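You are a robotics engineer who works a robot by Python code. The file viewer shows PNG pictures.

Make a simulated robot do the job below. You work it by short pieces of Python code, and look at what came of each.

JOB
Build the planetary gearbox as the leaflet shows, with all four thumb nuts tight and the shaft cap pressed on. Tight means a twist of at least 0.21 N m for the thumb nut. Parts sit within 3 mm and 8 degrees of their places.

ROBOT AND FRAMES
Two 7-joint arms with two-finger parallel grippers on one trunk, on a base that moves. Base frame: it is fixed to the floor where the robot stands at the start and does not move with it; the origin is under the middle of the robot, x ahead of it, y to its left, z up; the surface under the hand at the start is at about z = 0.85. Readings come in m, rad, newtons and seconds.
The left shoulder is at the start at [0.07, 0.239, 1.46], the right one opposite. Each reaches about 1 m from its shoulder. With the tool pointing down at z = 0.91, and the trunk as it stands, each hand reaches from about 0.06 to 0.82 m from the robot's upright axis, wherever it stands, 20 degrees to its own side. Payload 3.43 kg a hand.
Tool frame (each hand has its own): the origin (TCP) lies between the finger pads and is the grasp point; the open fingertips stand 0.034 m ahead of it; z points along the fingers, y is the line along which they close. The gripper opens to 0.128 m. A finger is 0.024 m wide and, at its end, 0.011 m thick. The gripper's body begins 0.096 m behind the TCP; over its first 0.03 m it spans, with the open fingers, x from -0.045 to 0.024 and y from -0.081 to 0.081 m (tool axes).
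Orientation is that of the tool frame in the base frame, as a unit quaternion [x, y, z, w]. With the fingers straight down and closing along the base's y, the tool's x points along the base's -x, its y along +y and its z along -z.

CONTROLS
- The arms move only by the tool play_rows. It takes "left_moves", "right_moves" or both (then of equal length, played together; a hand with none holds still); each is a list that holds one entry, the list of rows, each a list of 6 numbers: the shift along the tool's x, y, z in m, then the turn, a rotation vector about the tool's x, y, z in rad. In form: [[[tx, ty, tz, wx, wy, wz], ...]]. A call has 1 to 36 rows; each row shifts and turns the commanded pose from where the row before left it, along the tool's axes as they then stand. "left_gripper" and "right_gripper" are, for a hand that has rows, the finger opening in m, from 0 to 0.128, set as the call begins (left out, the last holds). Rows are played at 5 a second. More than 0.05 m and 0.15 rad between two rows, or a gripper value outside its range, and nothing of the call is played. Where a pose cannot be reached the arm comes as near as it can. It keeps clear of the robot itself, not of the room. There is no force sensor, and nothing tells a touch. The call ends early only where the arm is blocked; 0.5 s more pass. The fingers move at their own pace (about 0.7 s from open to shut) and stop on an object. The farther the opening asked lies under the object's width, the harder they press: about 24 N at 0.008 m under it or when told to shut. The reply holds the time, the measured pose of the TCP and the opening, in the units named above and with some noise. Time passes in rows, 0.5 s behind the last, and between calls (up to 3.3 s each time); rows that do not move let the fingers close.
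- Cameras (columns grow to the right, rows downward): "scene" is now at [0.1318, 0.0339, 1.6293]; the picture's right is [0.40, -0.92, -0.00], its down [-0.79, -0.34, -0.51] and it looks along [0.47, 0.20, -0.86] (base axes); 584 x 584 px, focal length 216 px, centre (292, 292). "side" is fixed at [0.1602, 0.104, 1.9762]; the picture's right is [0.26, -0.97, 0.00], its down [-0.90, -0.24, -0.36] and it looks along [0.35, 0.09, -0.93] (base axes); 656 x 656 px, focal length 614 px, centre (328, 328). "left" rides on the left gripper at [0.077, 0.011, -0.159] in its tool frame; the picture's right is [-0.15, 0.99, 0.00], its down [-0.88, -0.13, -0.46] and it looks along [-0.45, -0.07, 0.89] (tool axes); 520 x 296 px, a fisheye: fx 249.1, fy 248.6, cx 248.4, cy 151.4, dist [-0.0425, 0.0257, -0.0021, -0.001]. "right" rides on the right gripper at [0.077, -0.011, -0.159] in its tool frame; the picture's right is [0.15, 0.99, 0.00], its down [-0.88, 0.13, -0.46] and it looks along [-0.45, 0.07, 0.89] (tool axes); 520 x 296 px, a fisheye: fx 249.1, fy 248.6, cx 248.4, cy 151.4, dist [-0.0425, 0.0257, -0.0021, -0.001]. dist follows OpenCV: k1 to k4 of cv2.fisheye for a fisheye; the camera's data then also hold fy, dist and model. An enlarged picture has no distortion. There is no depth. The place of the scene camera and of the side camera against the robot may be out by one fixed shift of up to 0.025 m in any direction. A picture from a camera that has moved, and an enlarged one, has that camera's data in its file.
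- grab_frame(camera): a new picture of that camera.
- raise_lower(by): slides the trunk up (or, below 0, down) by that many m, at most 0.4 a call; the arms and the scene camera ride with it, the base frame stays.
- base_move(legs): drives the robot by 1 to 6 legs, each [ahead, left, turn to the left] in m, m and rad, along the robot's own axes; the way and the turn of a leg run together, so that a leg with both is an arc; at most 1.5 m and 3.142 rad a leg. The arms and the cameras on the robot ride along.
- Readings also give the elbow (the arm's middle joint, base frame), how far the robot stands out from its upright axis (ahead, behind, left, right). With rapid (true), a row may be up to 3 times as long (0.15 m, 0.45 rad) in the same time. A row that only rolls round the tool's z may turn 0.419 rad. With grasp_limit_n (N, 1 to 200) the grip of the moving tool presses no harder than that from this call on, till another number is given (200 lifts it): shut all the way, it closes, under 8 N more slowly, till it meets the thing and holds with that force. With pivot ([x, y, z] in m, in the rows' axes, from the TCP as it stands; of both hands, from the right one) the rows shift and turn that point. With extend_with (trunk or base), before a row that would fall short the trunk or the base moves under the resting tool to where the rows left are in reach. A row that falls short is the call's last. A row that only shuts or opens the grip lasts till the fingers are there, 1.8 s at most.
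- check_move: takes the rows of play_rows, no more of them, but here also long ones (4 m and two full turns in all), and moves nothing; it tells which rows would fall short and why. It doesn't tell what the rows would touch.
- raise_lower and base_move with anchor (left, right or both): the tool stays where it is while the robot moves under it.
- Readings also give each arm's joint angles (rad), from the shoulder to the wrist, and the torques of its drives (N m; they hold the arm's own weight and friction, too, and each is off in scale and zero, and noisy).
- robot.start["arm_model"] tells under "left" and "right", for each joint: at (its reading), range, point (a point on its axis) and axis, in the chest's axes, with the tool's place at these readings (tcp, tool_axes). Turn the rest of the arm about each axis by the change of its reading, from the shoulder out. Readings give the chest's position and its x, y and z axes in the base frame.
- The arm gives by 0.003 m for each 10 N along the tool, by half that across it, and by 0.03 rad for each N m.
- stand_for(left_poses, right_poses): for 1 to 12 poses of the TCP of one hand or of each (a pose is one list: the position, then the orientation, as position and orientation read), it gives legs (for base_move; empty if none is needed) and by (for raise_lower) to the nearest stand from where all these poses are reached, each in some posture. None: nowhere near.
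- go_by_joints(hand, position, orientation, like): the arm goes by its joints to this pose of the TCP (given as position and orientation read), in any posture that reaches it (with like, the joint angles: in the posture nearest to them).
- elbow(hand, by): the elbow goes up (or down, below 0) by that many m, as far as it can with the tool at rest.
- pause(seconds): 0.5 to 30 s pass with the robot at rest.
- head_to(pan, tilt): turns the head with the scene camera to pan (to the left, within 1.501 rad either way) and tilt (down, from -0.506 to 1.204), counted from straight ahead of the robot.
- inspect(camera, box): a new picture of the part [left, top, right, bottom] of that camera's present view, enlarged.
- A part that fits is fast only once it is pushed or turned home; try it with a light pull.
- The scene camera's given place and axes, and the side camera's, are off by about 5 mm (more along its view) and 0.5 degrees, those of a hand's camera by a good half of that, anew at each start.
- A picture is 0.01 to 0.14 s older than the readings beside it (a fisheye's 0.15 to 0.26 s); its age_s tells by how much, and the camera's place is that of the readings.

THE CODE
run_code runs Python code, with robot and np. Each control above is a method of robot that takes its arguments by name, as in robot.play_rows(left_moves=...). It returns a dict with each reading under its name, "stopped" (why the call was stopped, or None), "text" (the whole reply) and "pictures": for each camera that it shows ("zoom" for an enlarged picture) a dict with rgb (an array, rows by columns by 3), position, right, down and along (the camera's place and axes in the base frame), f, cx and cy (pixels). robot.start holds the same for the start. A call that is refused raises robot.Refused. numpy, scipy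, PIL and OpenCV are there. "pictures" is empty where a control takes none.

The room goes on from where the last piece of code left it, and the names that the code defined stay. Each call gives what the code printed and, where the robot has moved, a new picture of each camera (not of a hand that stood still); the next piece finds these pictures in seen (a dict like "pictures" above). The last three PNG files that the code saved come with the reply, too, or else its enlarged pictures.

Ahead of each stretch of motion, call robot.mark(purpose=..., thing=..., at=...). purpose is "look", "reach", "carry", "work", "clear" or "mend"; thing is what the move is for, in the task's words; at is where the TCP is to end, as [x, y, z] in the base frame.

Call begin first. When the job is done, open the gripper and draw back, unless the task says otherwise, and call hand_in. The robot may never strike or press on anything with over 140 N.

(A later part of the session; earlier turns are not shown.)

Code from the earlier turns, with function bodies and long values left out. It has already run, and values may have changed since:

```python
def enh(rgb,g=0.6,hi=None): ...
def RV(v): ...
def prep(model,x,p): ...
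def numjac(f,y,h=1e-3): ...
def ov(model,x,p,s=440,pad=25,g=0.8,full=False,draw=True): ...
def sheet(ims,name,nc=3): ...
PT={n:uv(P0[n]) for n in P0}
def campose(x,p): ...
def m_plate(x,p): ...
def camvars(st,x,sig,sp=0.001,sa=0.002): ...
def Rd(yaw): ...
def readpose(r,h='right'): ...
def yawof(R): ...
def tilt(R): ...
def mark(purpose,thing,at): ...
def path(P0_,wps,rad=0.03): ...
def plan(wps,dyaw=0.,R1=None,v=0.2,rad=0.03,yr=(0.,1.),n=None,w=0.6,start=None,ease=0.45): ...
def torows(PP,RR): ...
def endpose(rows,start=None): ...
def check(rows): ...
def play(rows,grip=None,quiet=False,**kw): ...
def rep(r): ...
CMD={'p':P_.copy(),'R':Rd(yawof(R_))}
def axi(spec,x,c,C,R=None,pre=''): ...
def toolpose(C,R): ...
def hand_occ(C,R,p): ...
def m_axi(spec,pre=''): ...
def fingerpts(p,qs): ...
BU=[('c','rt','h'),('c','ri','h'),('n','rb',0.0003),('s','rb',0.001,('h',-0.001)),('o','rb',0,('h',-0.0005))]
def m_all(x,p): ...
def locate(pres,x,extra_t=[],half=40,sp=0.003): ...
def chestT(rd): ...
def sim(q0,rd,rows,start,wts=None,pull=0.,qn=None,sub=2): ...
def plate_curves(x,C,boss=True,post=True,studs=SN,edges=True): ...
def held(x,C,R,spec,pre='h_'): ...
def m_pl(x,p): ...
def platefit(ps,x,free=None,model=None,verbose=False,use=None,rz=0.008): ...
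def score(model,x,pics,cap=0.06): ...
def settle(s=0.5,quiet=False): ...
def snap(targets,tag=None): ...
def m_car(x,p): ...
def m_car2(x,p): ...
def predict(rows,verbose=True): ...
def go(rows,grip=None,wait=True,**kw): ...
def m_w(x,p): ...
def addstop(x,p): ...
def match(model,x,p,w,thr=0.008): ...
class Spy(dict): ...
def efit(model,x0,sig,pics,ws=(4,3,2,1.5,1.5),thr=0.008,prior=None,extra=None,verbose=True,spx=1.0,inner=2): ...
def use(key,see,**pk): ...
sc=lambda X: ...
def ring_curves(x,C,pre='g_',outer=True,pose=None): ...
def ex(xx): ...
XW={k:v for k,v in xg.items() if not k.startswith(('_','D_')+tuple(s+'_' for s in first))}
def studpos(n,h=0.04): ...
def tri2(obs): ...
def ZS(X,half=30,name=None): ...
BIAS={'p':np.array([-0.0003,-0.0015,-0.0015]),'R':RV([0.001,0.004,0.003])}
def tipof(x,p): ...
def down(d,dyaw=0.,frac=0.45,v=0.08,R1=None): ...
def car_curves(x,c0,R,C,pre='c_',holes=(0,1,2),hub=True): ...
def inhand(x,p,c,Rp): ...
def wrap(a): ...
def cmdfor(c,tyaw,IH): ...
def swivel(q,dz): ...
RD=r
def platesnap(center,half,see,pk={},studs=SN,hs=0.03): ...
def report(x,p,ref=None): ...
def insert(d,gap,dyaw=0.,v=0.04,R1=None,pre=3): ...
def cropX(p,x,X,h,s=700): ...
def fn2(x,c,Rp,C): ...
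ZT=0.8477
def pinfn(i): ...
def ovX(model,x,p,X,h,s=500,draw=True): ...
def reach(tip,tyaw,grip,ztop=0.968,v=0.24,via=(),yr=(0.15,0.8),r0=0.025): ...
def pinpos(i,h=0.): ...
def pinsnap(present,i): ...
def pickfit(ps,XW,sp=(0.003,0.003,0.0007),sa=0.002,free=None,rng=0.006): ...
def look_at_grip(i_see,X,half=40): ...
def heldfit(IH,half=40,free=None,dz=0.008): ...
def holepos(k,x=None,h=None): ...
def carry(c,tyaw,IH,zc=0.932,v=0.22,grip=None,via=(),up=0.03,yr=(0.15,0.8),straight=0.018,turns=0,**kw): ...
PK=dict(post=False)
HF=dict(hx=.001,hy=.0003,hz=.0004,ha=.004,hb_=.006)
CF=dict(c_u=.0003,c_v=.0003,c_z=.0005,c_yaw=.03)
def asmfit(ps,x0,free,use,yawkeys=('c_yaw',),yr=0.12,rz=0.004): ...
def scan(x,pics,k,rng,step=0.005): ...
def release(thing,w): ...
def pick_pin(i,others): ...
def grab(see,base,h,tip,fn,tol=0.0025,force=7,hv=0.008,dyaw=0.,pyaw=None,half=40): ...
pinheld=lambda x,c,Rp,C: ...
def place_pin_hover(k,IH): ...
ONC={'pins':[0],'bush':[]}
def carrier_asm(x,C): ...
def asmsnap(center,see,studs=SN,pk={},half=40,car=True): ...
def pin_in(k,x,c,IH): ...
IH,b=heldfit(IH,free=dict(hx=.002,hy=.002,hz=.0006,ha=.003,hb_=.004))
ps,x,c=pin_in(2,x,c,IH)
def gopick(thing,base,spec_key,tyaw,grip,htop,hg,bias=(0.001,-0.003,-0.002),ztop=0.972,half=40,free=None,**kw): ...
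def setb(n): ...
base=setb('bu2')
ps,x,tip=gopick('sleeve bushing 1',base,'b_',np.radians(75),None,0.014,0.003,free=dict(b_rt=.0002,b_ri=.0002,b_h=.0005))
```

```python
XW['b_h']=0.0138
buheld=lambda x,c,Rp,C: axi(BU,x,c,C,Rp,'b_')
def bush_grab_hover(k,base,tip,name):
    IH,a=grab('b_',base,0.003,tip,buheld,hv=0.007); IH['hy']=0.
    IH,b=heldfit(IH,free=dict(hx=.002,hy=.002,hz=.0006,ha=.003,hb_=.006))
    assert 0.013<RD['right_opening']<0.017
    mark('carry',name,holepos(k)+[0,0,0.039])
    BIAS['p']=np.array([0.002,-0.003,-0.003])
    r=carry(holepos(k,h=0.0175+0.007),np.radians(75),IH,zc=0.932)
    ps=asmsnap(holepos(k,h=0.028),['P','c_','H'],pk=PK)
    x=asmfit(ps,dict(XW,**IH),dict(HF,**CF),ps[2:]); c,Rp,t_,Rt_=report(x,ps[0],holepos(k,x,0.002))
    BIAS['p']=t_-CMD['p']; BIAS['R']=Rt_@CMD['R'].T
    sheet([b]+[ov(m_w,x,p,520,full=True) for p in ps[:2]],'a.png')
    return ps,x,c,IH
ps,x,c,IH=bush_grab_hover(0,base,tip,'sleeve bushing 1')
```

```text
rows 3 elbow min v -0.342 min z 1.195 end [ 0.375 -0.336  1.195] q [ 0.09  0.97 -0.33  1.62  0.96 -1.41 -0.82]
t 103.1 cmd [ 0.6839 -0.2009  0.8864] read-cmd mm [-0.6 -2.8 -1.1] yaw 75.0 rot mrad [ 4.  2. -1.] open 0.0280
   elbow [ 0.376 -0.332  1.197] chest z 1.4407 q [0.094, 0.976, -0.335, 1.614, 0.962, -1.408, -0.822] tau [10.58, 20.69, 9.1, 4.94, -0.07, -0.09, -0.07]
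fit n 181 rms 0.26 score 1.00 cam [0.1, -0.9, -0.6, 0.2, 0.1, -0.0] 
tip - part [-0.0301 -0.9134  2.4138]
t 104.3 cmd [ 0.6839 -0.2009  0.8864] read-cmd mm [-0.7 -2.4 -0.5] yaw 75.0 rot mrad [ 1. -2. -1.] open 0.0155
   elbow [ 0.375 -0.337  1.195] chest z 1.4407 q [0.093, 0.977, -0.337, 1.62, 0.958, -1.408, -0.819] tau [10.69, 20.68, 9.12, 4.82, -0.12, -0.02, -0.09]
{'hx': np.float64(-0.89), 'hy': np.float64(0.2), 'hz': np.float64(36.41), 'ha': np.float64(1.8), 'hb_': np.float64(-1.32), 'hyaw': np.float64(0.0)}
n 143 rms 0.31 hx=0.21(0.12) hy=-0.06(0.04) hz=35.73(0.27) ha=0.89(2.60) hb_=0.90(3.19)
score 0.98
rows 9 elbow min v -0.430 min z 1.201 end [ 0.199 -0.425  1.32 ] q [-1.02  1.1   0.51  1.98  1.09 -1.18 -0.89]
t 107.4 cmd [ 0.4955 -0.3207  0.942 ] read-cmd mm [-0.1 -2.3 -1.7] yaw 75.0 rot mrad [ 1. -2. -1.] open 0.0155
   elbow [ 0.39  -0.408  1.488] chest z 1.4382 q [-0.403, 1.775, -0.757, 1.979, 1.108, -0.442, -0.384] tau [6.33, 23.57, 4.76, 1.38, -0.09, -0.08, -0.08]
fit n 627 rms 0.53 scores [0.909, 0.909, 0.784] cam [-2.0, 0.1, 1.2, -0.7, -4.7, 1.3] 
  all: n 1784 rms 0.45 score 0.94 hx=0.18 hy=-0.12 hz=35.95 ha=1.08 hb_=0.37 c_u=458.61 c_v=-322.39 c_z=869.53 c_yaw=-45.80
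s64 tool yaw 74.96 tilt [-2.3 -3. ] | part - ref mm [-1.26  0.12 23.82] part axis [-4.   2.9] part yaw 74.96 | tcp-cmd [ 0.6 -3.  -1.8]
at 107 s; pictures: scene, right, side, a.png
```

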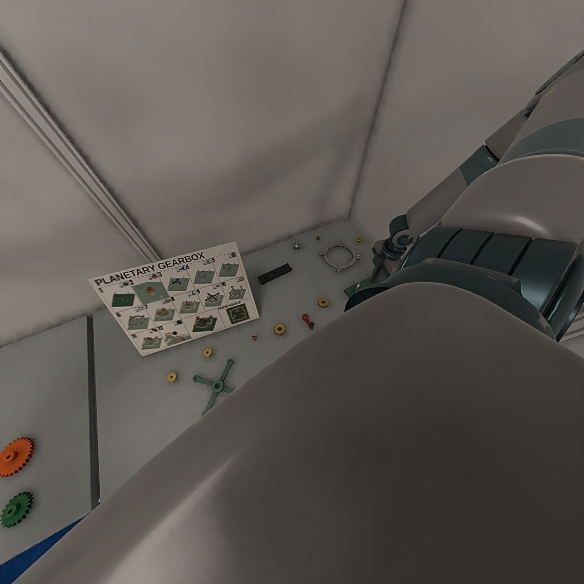

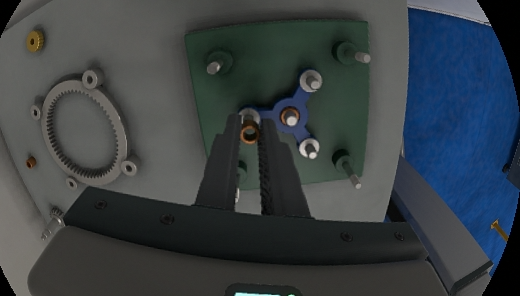

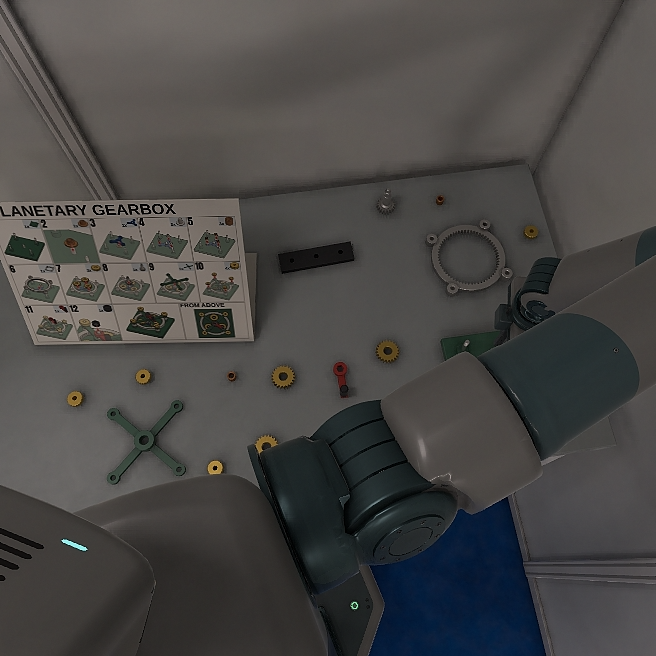

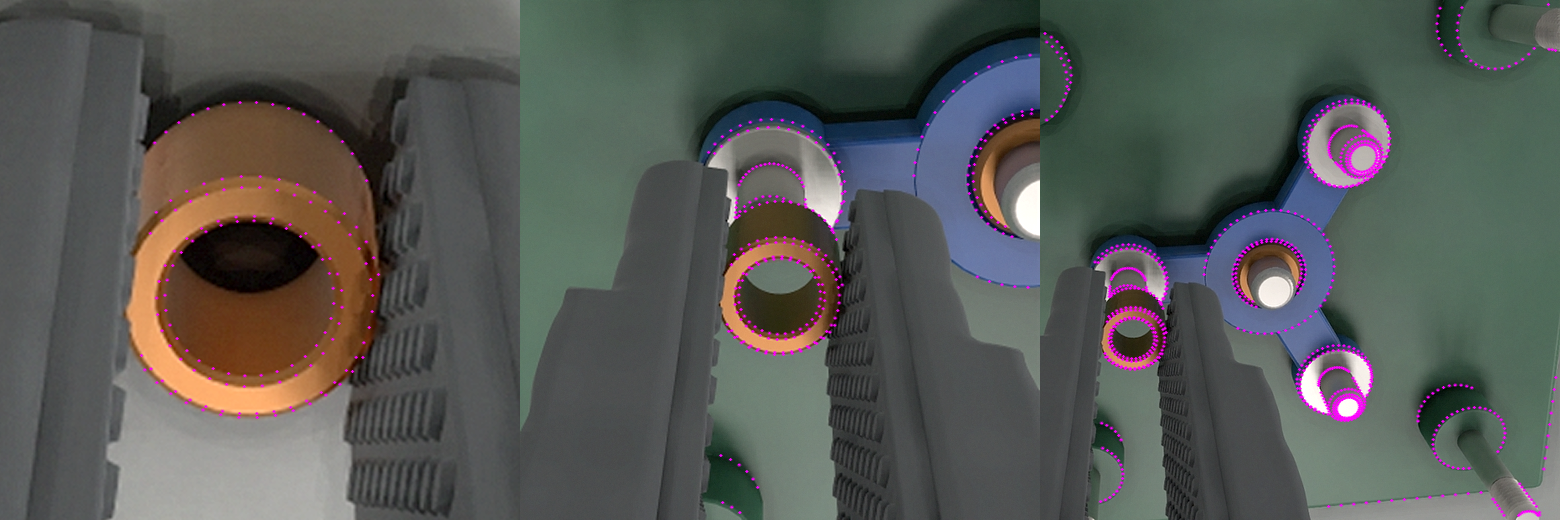

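```python
def bush_in(k,x,c,IH):
    XW.update({a:x[a] for a in CF}); IH.update({a:x[a] for a in HF})
    d=holepos(k,h=0.002)-c+[0,0,-0.0007]
    r=go(insert(d,max(0.002,-d[2]-0.018),v=0.025,pre=2))
    ps=asmsnap(holepos(k,h=0.01),['P','c_','H'],pk=PK)
    x=asmfit(ps,dict(XW,**IH),dict(HF,**dict(CF,hz=.001)),ps[2:]); c,Rp,t_,Rt_=report(x,ps[0],holepos(k,x,0.002))
    sheet([ov(m_w,x,p,600,full=True) for p in ps[:2]],'a.png'); return ps,x,c
ps,x,c=bush_in(0,x,c,IH)
```

```text
rows 6 elbow min v -0.420 min z 1.457 end [ 0.377 -0.42   1.457] q [-0.41  1.7  -0.72  1.93  1.1  -0.49 -0.42]
t 109.8 cmd [ 0.4968 -0.3209  0.9175] read-cmd mm [ 0.6 -3.4 -0.5] yaw 75.0 rot mrad [ 1. -2.  1.] open 0.0155
   elbow [ 0.377 -0.414  1.46 ] chest z 1.4382 q [-0.414, 1.696, -0.716, 1.929, 1.105, -0.487, -0.428] tau [5.42, 22.87, 4.6, 1.4, -0.04, -0.14, -0.07]
fit n 523 rms 0.51 scores [0.865, 0.863, 0.75] cam [1.3, 0.3, 0.5, -0.8, 1.7, 1.4] 
  all: n 1555 rms 0.55 score 0.90 hx=0.09 hy=-0.05 hz=36.00 ha=0.69 hb_=-1.56 c_u=458.90 c_v=-322.24 c_z=869.88 c_yaw=-47.48
s66 tool yaw 75.05 tilt [-3.5 -1.4] | part - ref mm [ 0.56  0.22 -0.68] part axis [-2.5  2.1] part yaw 75.05 | tcp-cmd [ 1.6 -2.8 -1.4]
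at 110 s; pictures: scene, right, side, a.png
```

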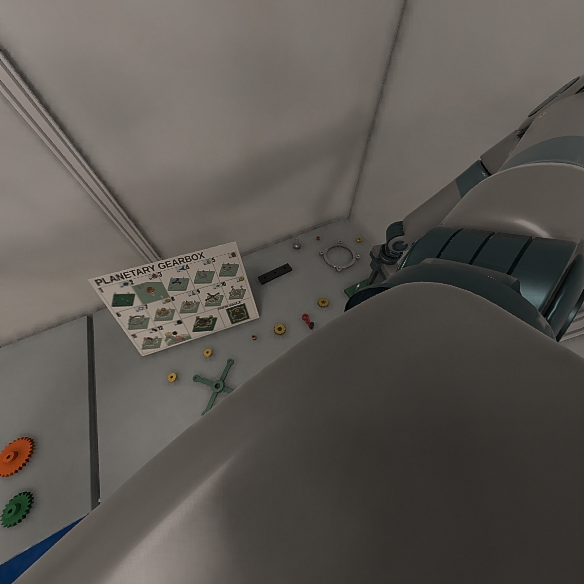

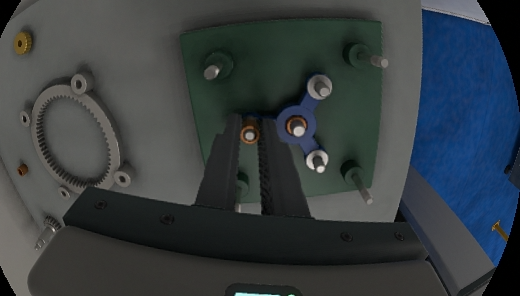

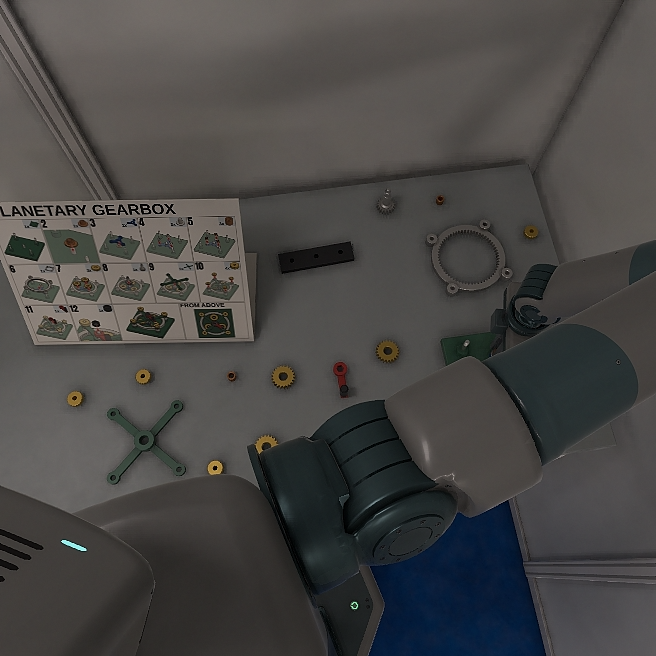

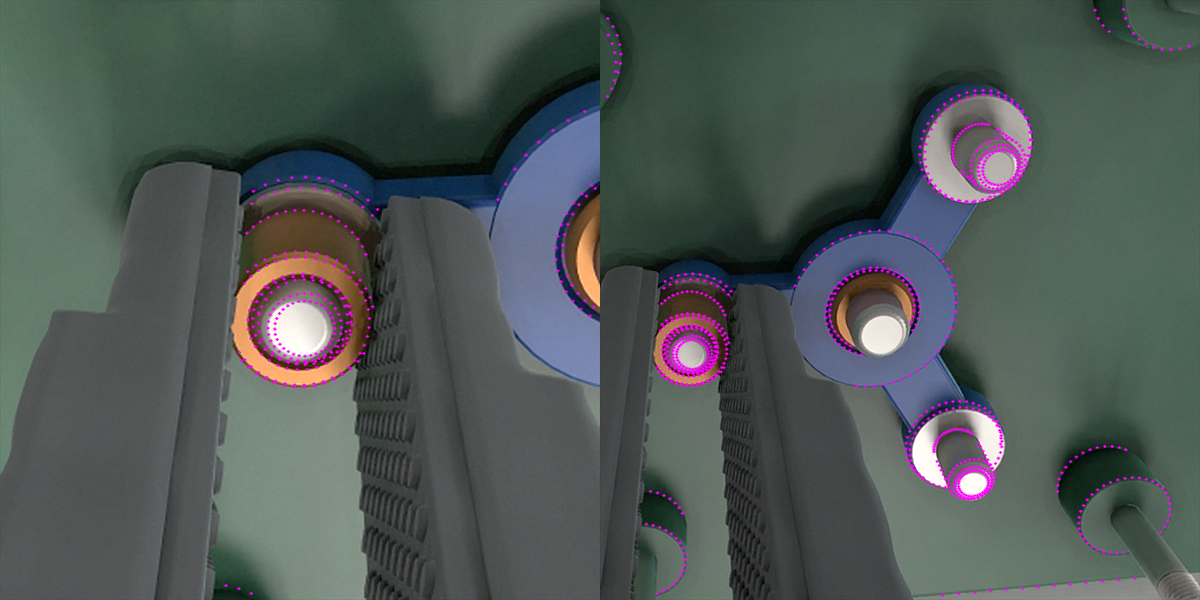

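```python
XW['c_yaw']=x['c_yaw']; ONC['bush']=[0]
release('sleeve bushing 1',0.028)
base=setb('bu3')
ps,x,tip=gopick('sleeve bushing 2',base,'b_',np.radians(75),None,0.014,0.003,bias=(0.0,-0.003,-0.002))
```

```text
rows 15 elbow min v -0.423 min z 1.075 end [ 0.422 -0.146  1.075] q [ 0.34  0.48 -0.89  2.06  0.59 -1.85 -0.01]
t 115.4 cmd [0.5331 0.1733 0.9087] read-cmd mm [ 1.8 -1.6 -1.6] yaw 75.0 rot mrad [-1.  2.  1.] open 0.0281
   elbow [ 0.48  -0.163  1.126] chest z 1.4391 q [0.531, 0.583, -1.161, 2.065, 0.717, -1.707, 0.185] tau [15.0, 5.71, 7.16, 6.6, -0.04, -0.09, -0.08]
fit n 180 rms 0.27 score 1.00 cam [1.2, 0.0, -0.2, -0.9, -0.2, -0.0] 
tip - part [ 1.1334 -0.1741 24.7188]
at 115 s; pictures: scene, right, side, a.png
```

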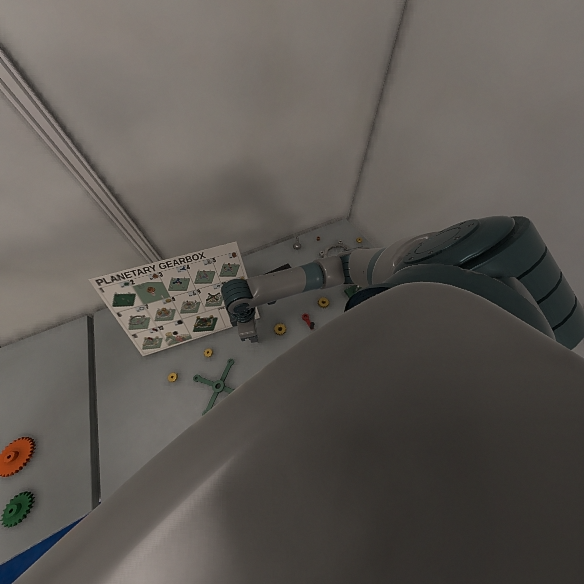

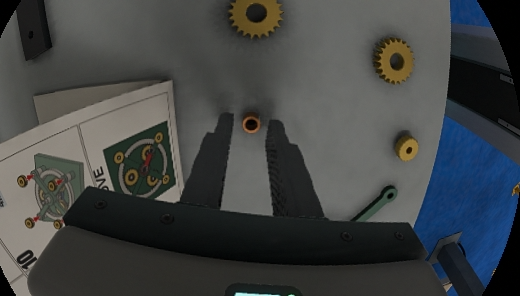

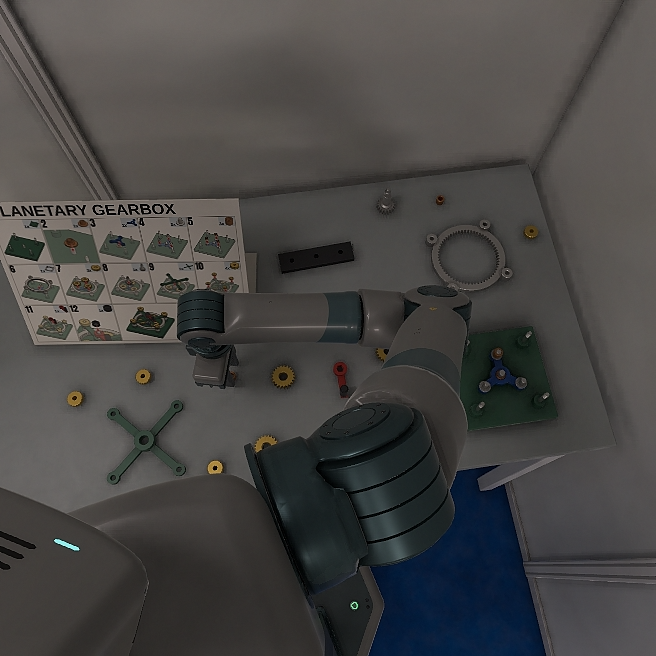

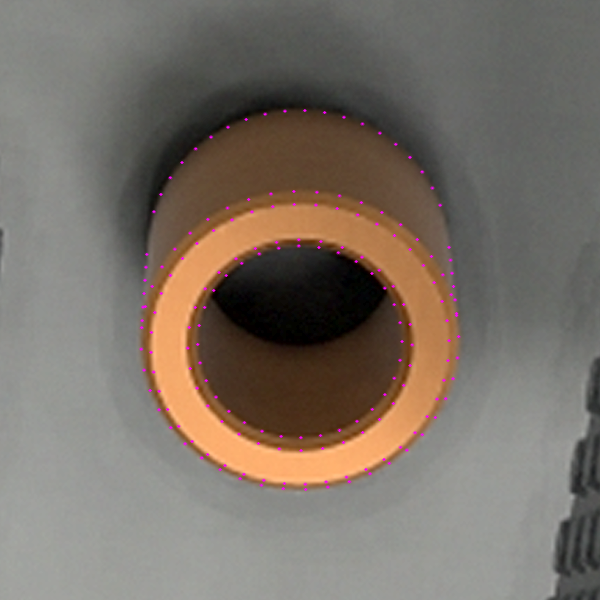

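```python
VIEW={}
pv=snap([(PT['pl2']-[0,0,.005],40),(PT['pl3']-[0,0,.005],32),(PT['nut2']-[0,0,.005],26)],'v')
for n,p in zip(('pl2','pl3','nut2'),pv):
    p['Ct'],p['Rt']=campose(x,p); p['stop']='fixed'; VIEW[n]=p
sheet([enh(p['rgb'],0.8) for p in pv],'b.png')
ps,x,c,IH=bush_grab_hover(1,base,tip,'sleeve bushing 2')
```

```text
rows 3 elbow min v -0.164 min z 1.118 end [ 0.475 -0.164  1.118] q [ 0.51  0.58 -1.18  2.02  0.69 -1.66  0.17]
t 116.9 cmd [0.532  0.1735 0.887 ] read-cmd mm [ 0.  -3.1 -0.9] yaw 75.0 rot mrad [-1.  2.  1.] open 0.0281
   elbow [ 0.475 -0.164  1.116] chest z 1.4391 q [0.51, 0.579, -1.175, 2.021, 0.688, -1.662, 0.168] tau [14.25, 6.35, 7.09, 7.05, -0.02, -0.09, -0.13]
fit n 181 rms 0.29 score 1.00 cam [-0.6, -0.1, 0.1, -0.1, -0.5, 0.0] 
tip - part [-0.6111 -0.121   3.0643]
t 118.3 cmd [0.532  0.1735 0.887 ] read-cmd mm [-0.1 -2.9 -1. ] yaw 75.0 rot mrad [-5.  2. -2.] open 0.0158
   elbow [ 0.476 -0.161  1.117] chest z 1.4391 q [0.511, 0.578, -1.175, 2.019, 0.689, -1.663, 0.168] tau [14.97, 5.29, 7.23, 6.8, 0.02, -0.1, -0.06]
{'hx': np.float64(-0.28), 'hy': np.float64(-0.56), 'hz': np.float64(37.06), 'ha': np.float64(1.2), 'hb_': np.float64(-1.47), 'hyaw': np.float64(0.0)}
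n 147 rms 0.33 hx=-0.23(0.12) hy=-0.06(0.04) hz=36.50(0.27) ha=0.81(2.53) hb_=-0.96(3.26)
score 0.97
rows 15 elbow min v -0.423 min z 1.121 end [ 0.352 -0.423  1.478] q [ 0.05  1.73 -1.23  2.15  0.8  -0.55 -0.13]
t 123.0 cmd [ 0.4387 -0.2849  0.9424] read-cmd mm [-0.6 -2.3 -0. ] yaw 75.0 rot mrad [-1.  2. -5.] open 0.0158
   elbow [ 0.354 -0.422  1.475] chest z 1.4391 q [0.021, 1.731, -1.208, 2.149, 0.787, -0.545, -0.126] tau [3.93, 24.38, 4.21, 2.65, -0.02, -0.08, -0.12]
fit n 679 rms 0.50 scores [0.899, 0.895, 0.895] cam [-2.0, -0.7, 1.5, 0.5, -3.3, 0.7] 
  all: n 1991 rms 0.46 score 0.94 hx=-0.23 hy=-0.10 hz=36.44 ha=1.64 hb_=-3.94 c_u=458.72 c_v=-322.49 c_z=870.05 c_yaw=-39.29
s74 tool yaw 74.93 tilt [-0.8 -1.5] | part - ref mm [-1.23 -0.39 23.64] part axis [-4.1 -2.6] part yaw 74.93 | tcp-cmd [ 0.4 -3.6 -1.4]
at 123 s; pictures: scene, right, side, b.png, a.png
```

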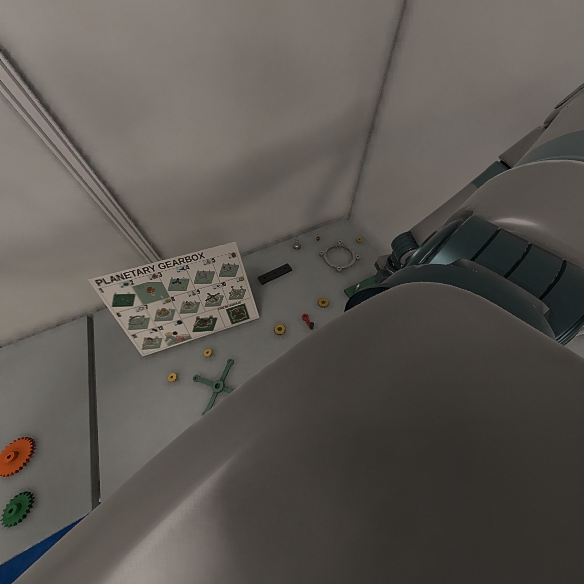

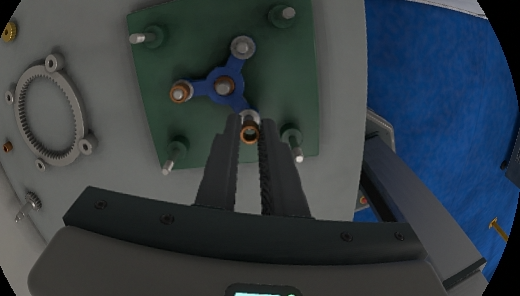

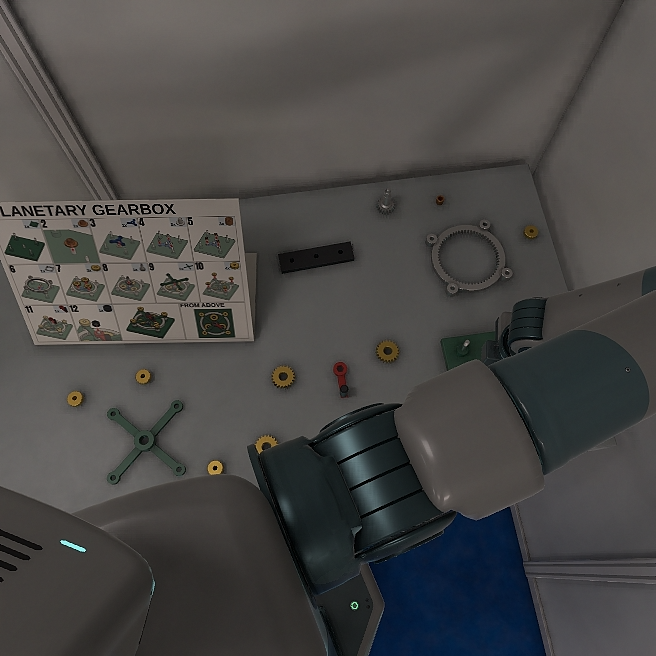

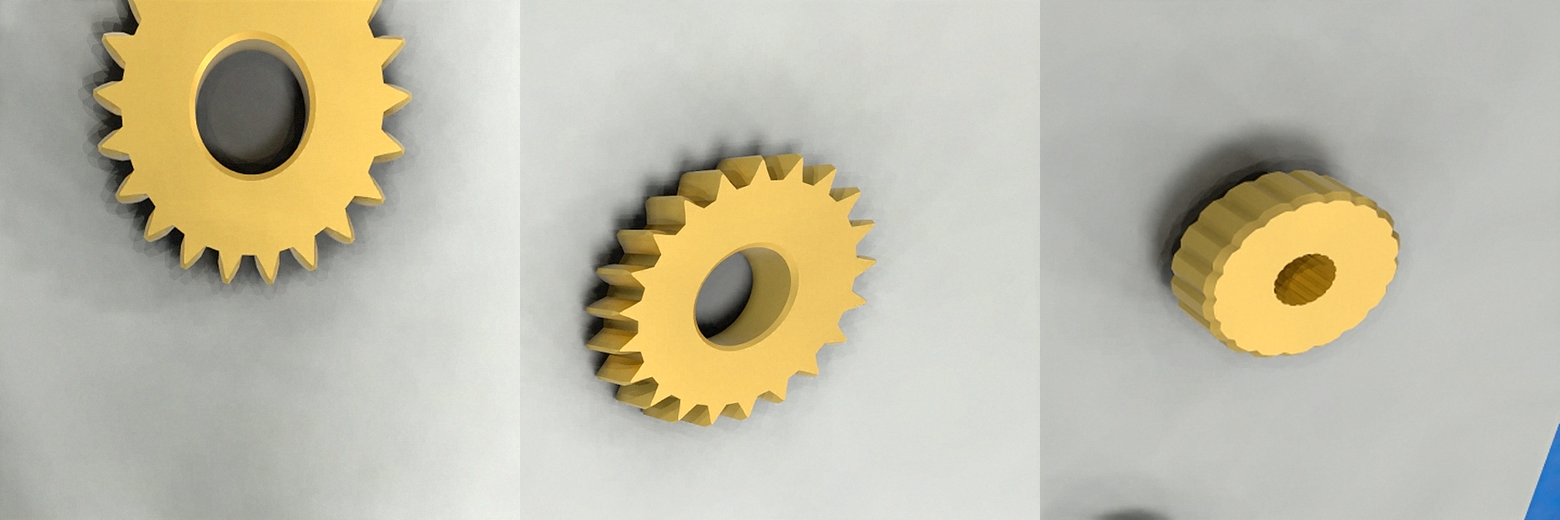

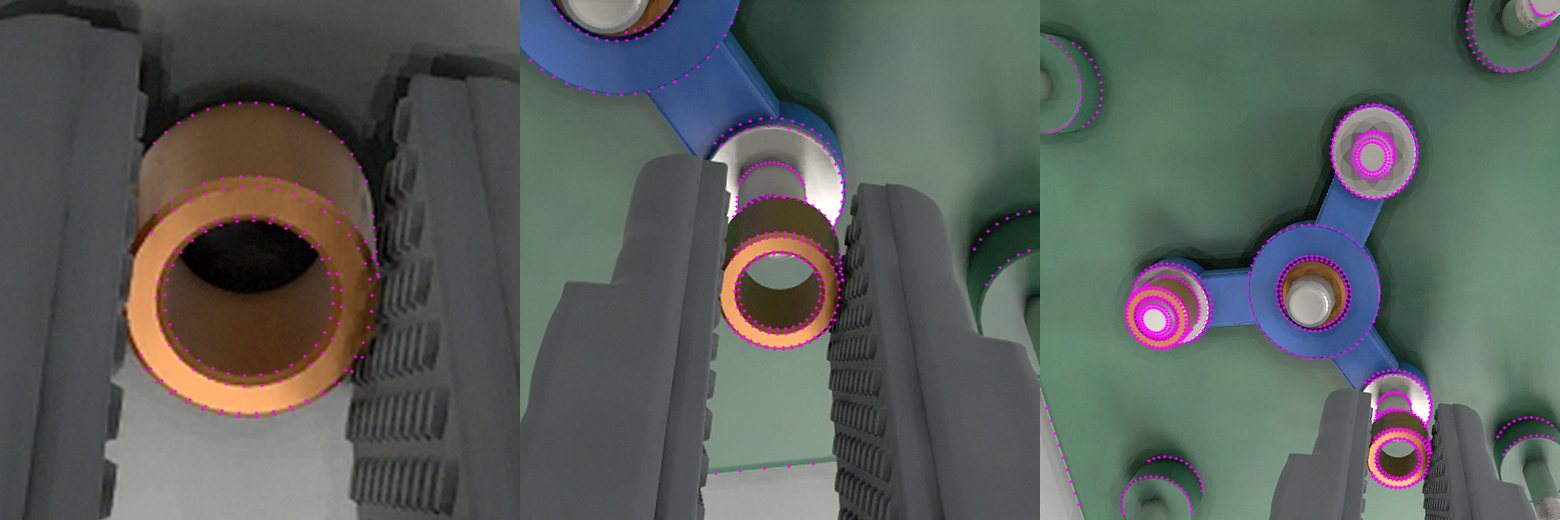

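```python
ps,x,c=bush_in(1,x,c+[0.0004,0,0],IH)
```

```text
rows 6 elbow min v -0.427 min z 1.452 end [ 0.354 -0.427  1.452] q [ 0.02  1.67 -1.21  2.1   0.77 -0.55 -0.13]
t 125.1 cmd [ 0.4395 -0.2845  0.9181] read-cmd mm [-0.6 -1.2 -1.2] yaw 75.0 rot mrad [-1.  2. -5.] open 0.0158
   elbow [ 0.352 -0.424  1.451] chest z 1.4392 q [0.014, 1.672, -1.206, 2.1, 0.766, -0.555, -0.122] tau [3.32, 23.88, 4.32, 2.19, -0.11, -0.11, -0.06]
fit n 548 rms 0.49 scores [0.863, 0.863, 0.736] cam [0.3, 1.2, 0.3, -1.3, 1.1, -0.2] 
  all: n 1614 rms 0.52 score 0.87 hx=-0.41 hy=-0.02 hz=36.69 ha=0.29 hb_=-5.71 c_u=458.67 c_v=-322.54 c_z=870.67 c_yaw=-14.74
s76 tool yaw 74.92 tilt [-2.5 -0.4] | part - ref mm [ 0.56  1.62 -1.44] part axis [-2.2 -3. ] part yaw 74.92 | tcp-cmd [ 0.6 -2.7 -1.3]
at 125 s; pictures: scene, right, side, a.png
```

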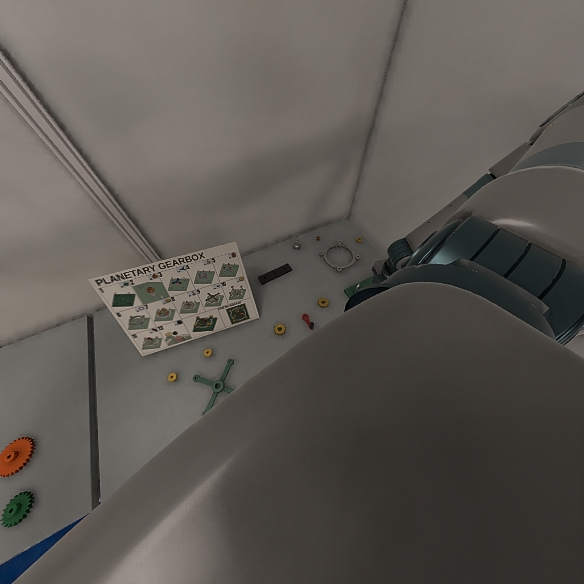

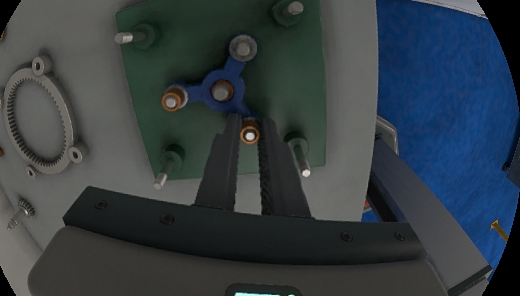

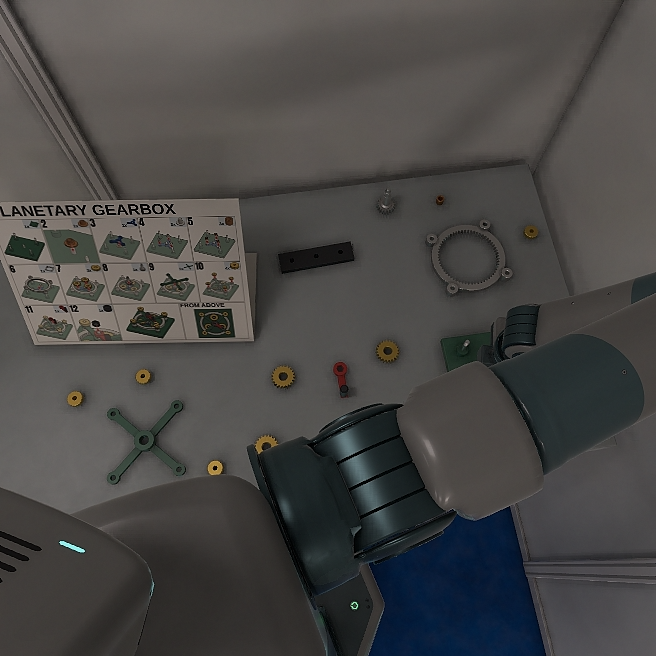

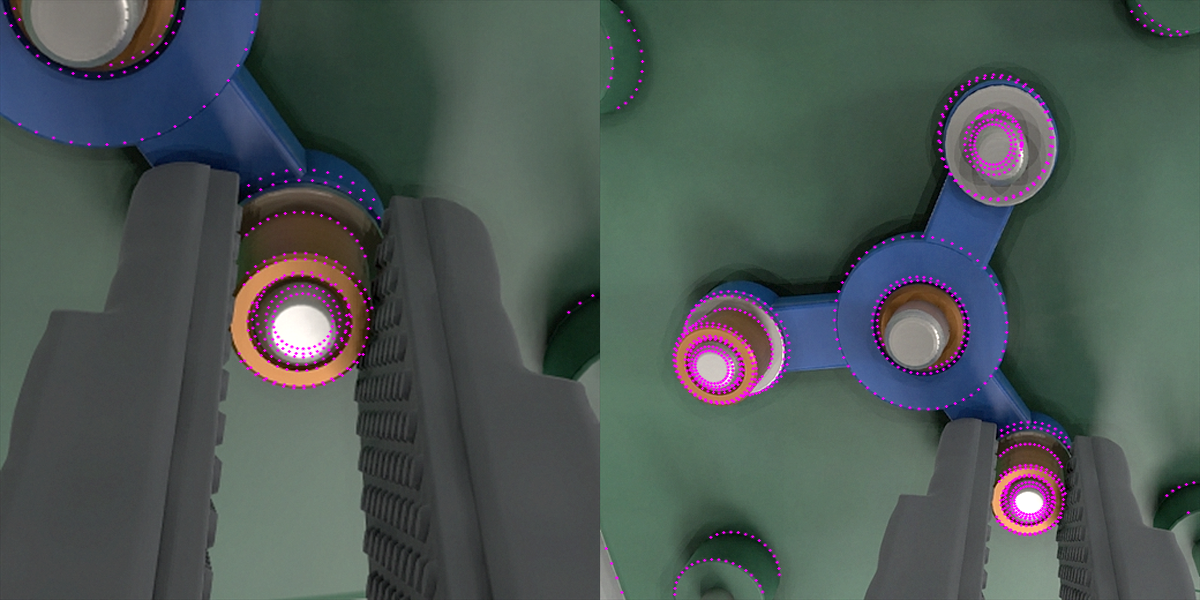

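```python
ONC['bush']=[0,1]
release('sleeve bushing 2',0.028)
base=setb('bu1')
e=base+[0,0,0.025+0.034]-np.array([0.0,-0.002,-0.001]); c0=CMD['p']
rows=plan([[c0[0],c0[1],0.972],[0.62,-0.3,0.972],[e[0]-0.05,e[1],0.945],e],v=0.24,rad=[0.02,0.06,0.04]); predict(rows); _=check(rows+[[0,0,0.022,0,0,0]]+[[0,0,-0.03,0,0,0]])
```

```text
rows 13 elbow min v -0.426 min z 1.245 end [ 0.533 -0.253  1.245] q [ 0.79  0.85 -0.75  0.69  1.13 -1.3  -1.36]
every row is in reach
at 126 s; pictures: scene, right, side
```

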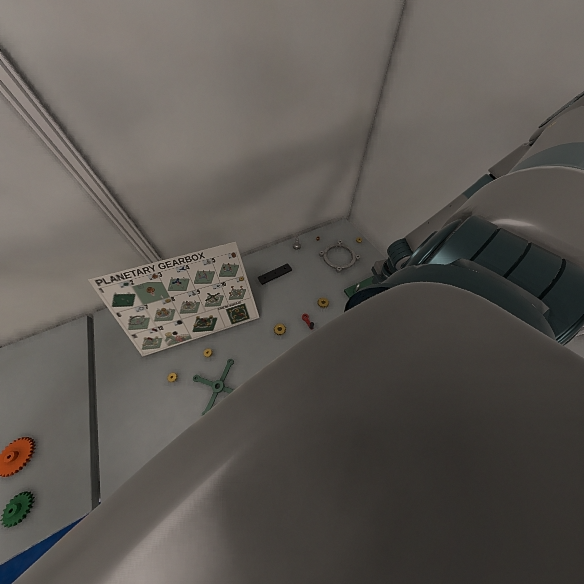

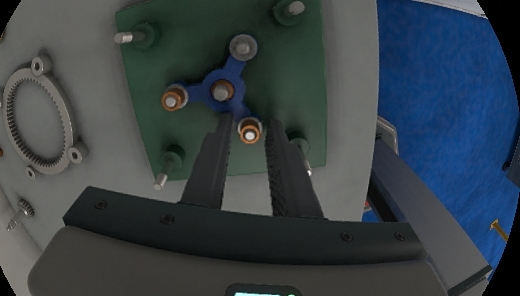

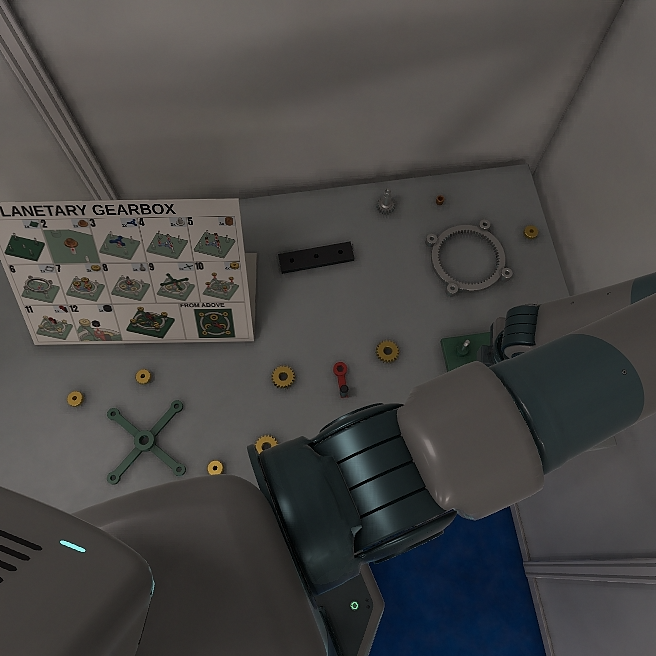

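```python
ps,x,tip=gopick('sleeve bushing 3',base,'b_',np.radians(75),None,0.014,0.003,bias=(0.0,-0.002,-0.001))
```

```text
rows 13 elbow min v -0.426 min z 1.244 end [ 0.533 -0.252  1.244] q [ 0.79  0.85 -0.75  0.69  1.12 -1.3  -1.36]
t 129.6 cmd [ 0.8562 -0.2941  0.9077] read-cmd mm [-0.5 -2.8 -4. ] yaw 75.0 rot mrad [ 1.  3. -2.] open 0.0276
   elbow [ 0.53  -0.253  1.246] chest z 1.4402 q [0.784, 0.859, -0.764, 0.696, 1.14, -1.299, -1.354] tau [19.27, 16.89, 6.57, 3.69, -0.1, -0.02, -0.1]
fit n 172 rms 0.33 score 0.98 cam [0.3, -0.5, -2.2, -1.6, 0.1, -0.0] 
tip - part [ 0.1718 -0.8029 22.6965]
at 130 s; pictures: scene, right, side, a.png
```

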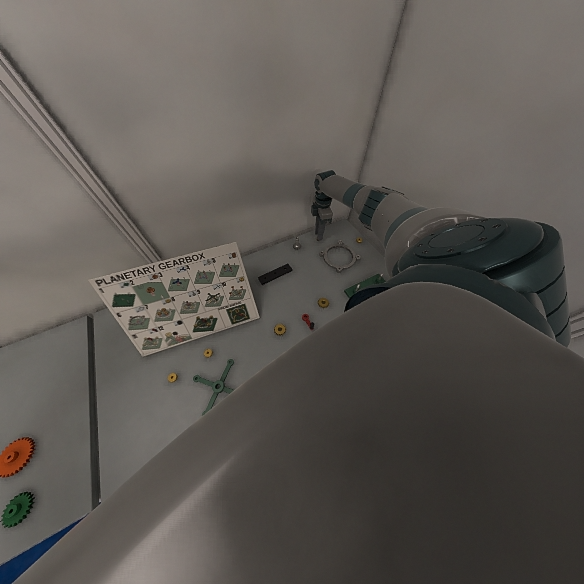

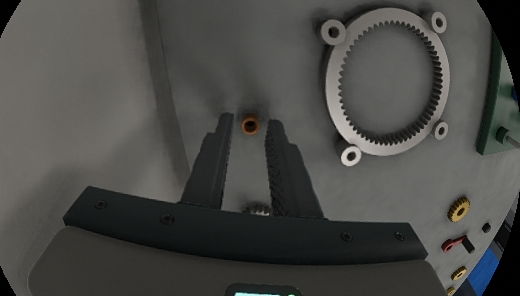

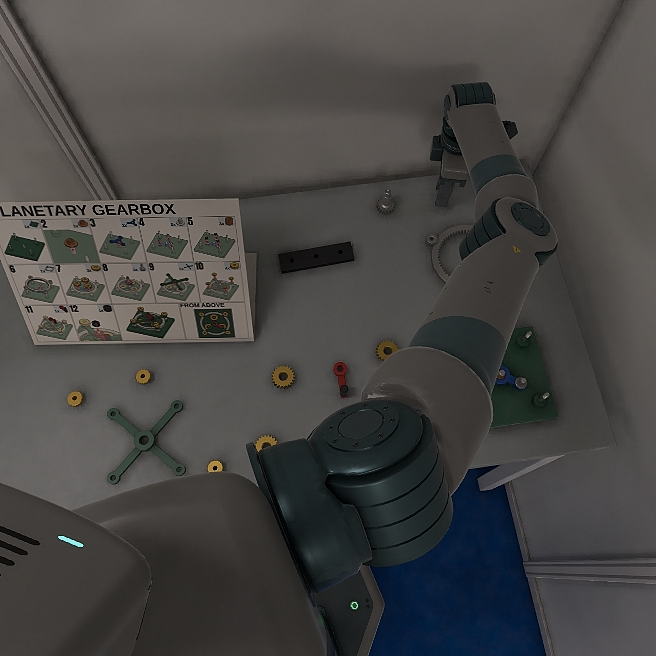

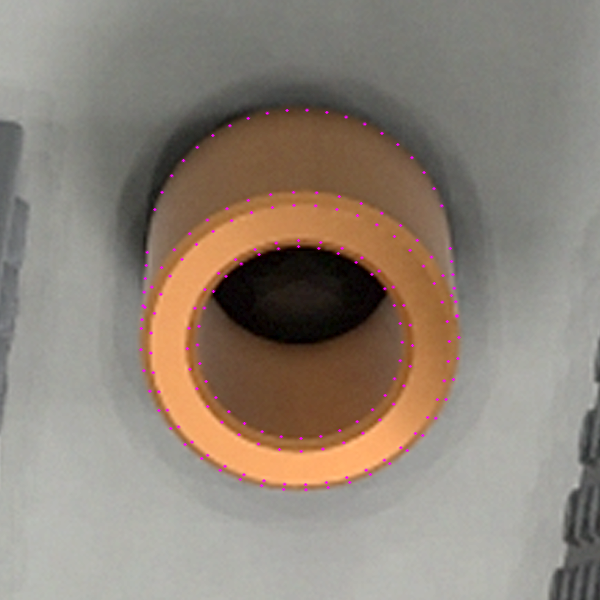

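```python
tip=tip-[0,0,0.0006]; BIAS['p']=tip+[0,0,0.034]-CMD['p']
XW['c_yaw']=-0.04
ps,x,c,IH=bush_grab_hover(2,base,tip,'sleeve bushing 3')
```

```text
rows 3 elbow min v -0.251 min z 1.239 end [ 0.539 -0.241  1.239] q [ 0.79  0.82 -0.77  0.61  1.14 -1.26 -1.4 ]
t 132.1 cmd [ 0.856  -0.2933  0.8886] read-cmd mm [-0.6 -1.9 -1.5] yaw 75.0 rot mrad [ 1.  3. -2.] open 0.0276
   elbow [ 0.539 -0.245  1.237] chest z 1.4402 q [0.789, 0.824, -0.764, 0.623, 1.133, -1.265, -1.389] tau [20.22, 16.48, 6.01, 3.34, -0.05, -0.09, -0.05]
fit n 177 rms 0.31 score 0.99 cam [0.0, 0.9, 0.8, 0.1, -0.2, 0.0] 
tip - part [0.0115 0.877  3.8042]
t 133.5 cmd [ 0.856  -0.2933  0.8886] read-cmd mm [-0.2 -0.6 -1.6] yaw 75.0 rot mrad [-4.  0. -2.] open 0.0151
   elbow [ 0.538 -0.243  1.241] chest z 1.4402 q [0.785, 0.826, -0.764, 0.63, 1.129, -1.264, -1.384] tau [19.14, 16.46, 5.75, 3.67, -0.14, 0.18, -0.08]
{'hx': np.float64(0.84), 'hy': np.float64(-0.22), 'hz': np.float64(37.81), 'ha': np.float64(1.52), 'hb_': np.float64(-1.37), 'hyaw': np.float64(0.0)}
n 135 rms 0.30 hx=0.78(0.12) hy=-0.09(0.04) hz=38.17(0.28) ha=1.41(2.63) hb_=0.39(3.20)
score 0.97
rows 14 elbow min v -0.422 min z 1.243 end [ 0.353 -0.421  1.504] q [-0.01  1.79 -1.27  2.01  0.95 -0.35 -0.33]
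t 137.3 cmd [ 0.4361 -0.3517  0.9446] read-cmd mm [-1.3 -1.7 -0.2] yaw 75.0 rot mrad [ 2.  1. -2.] open 0.0151
   elbow [ 0.352 -0.421  1.503] chest z 1.4408 q [0.037, 1.785, -1.3, 2.004, 0.979, -0.361, -0.363] tau [2.92, 25.21, 3.99, 1.25, 0.07, -0.11, -0.09]
fit n 557 rms 0.51 scores [0.961, 0.958, 0.958] cam [-2.7, 0.4, 1.2, 1.6, -3.5, -0.1] 
  all: n 1742 rms 0.47 score 0.96 hx=0.73 hy=-0.11 hz=38.51 ha=1.86 hb_=-1.33 c_u=458.83 c_v=-322.03 c_z=869.95 c_yaw=-33.39
s84 tool yaw 74.90 tilt [ 3.2 -1.4] | part - ref mm [-2.28  0.45 23.6 ] part axis [-3.5 -4. ] part yaw 74.90 | tcp-cmd [-0.1 -2.4 -1.6]
at 137 s; pictures: scene, right, side, a.png
```

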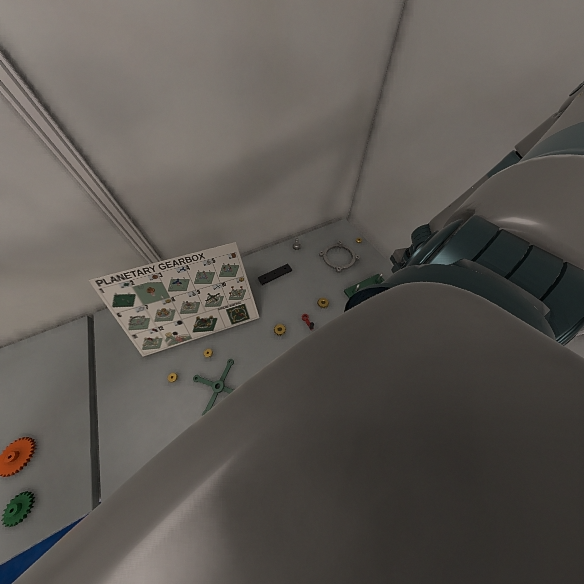

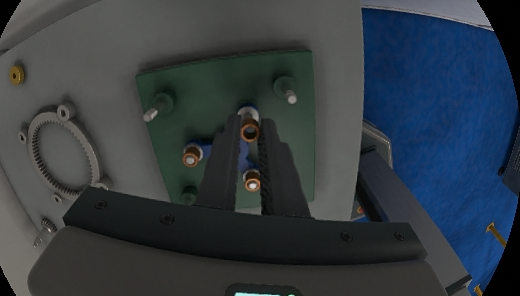

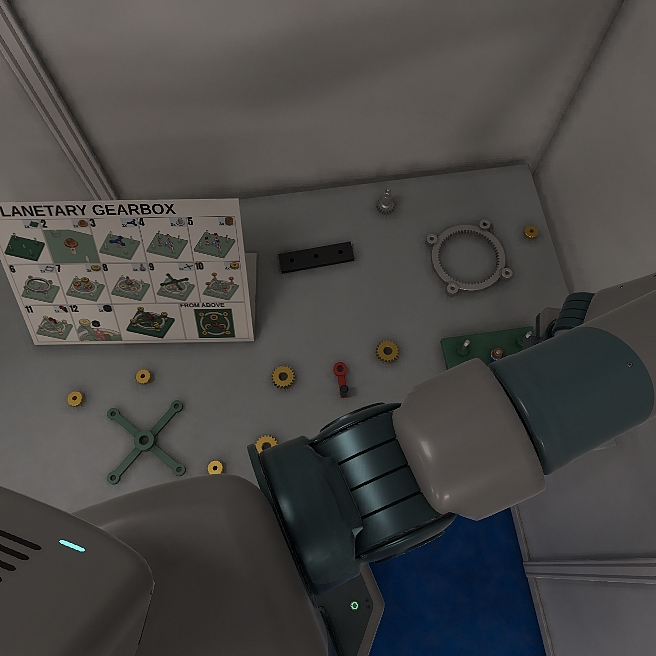

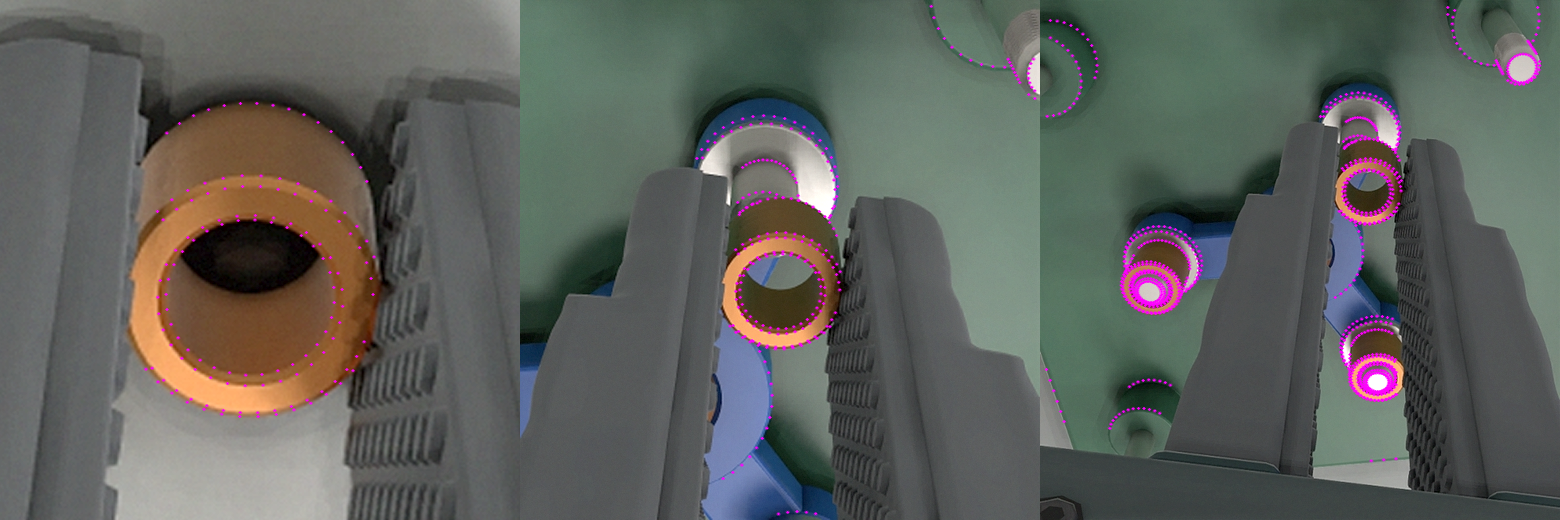

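```python
ps,x,c=bush_in(2,x,c+[0.0002,0,0],IH)
```

```text
rows 6 elbow min v -0.426 min z 1.476 end [ 0.349 -0.426  1.476] q [ 0.04  1.73 -1.3   1.95  0.96 -0.37 -0.36]
t 139.8 cmd [ 0.4382 -0.3521  0.9203] read-cmd mm [-1.2 -0.9 -1.1] yaw 75.0 rot mrad [ 2.  1. -2.] open 0.0151
   elbow [ 0.351 -0.421  1.479] chest z 1.4408 q [0.031, 1.728, -1.297, 1.955, 0.958, -0.368, -0.356] tau [2.85, 24.96, 3.67, 1.61, -0.03, -0.01, -0.09]
fit n 413 rms 0.47 scores [0.957, 0.957, 0.865] cam [0.0, 0.4, 0.9, -2.7, -0.3, -0.4] 
  all: n 1560 rms 0.49 score 0.97 hx=0.61 hy=-0.08 hz=38.70 ha=1.66 hb_=-2.85 c_u=458.91 c_v=-322.12 c_z=870.50 c_yaw=-28.90
s86 tool yaw 74.88 tilt [ 2.6 -0.5] | part - ref mm [-0.28  0.28 -0.72] part axis [-2.8 -4.9] part yaw 74.88 | tcp-cmd [ 0.1 -2.4 -0.9]
at 140 s; pictures: scene, right, side, a.png
```

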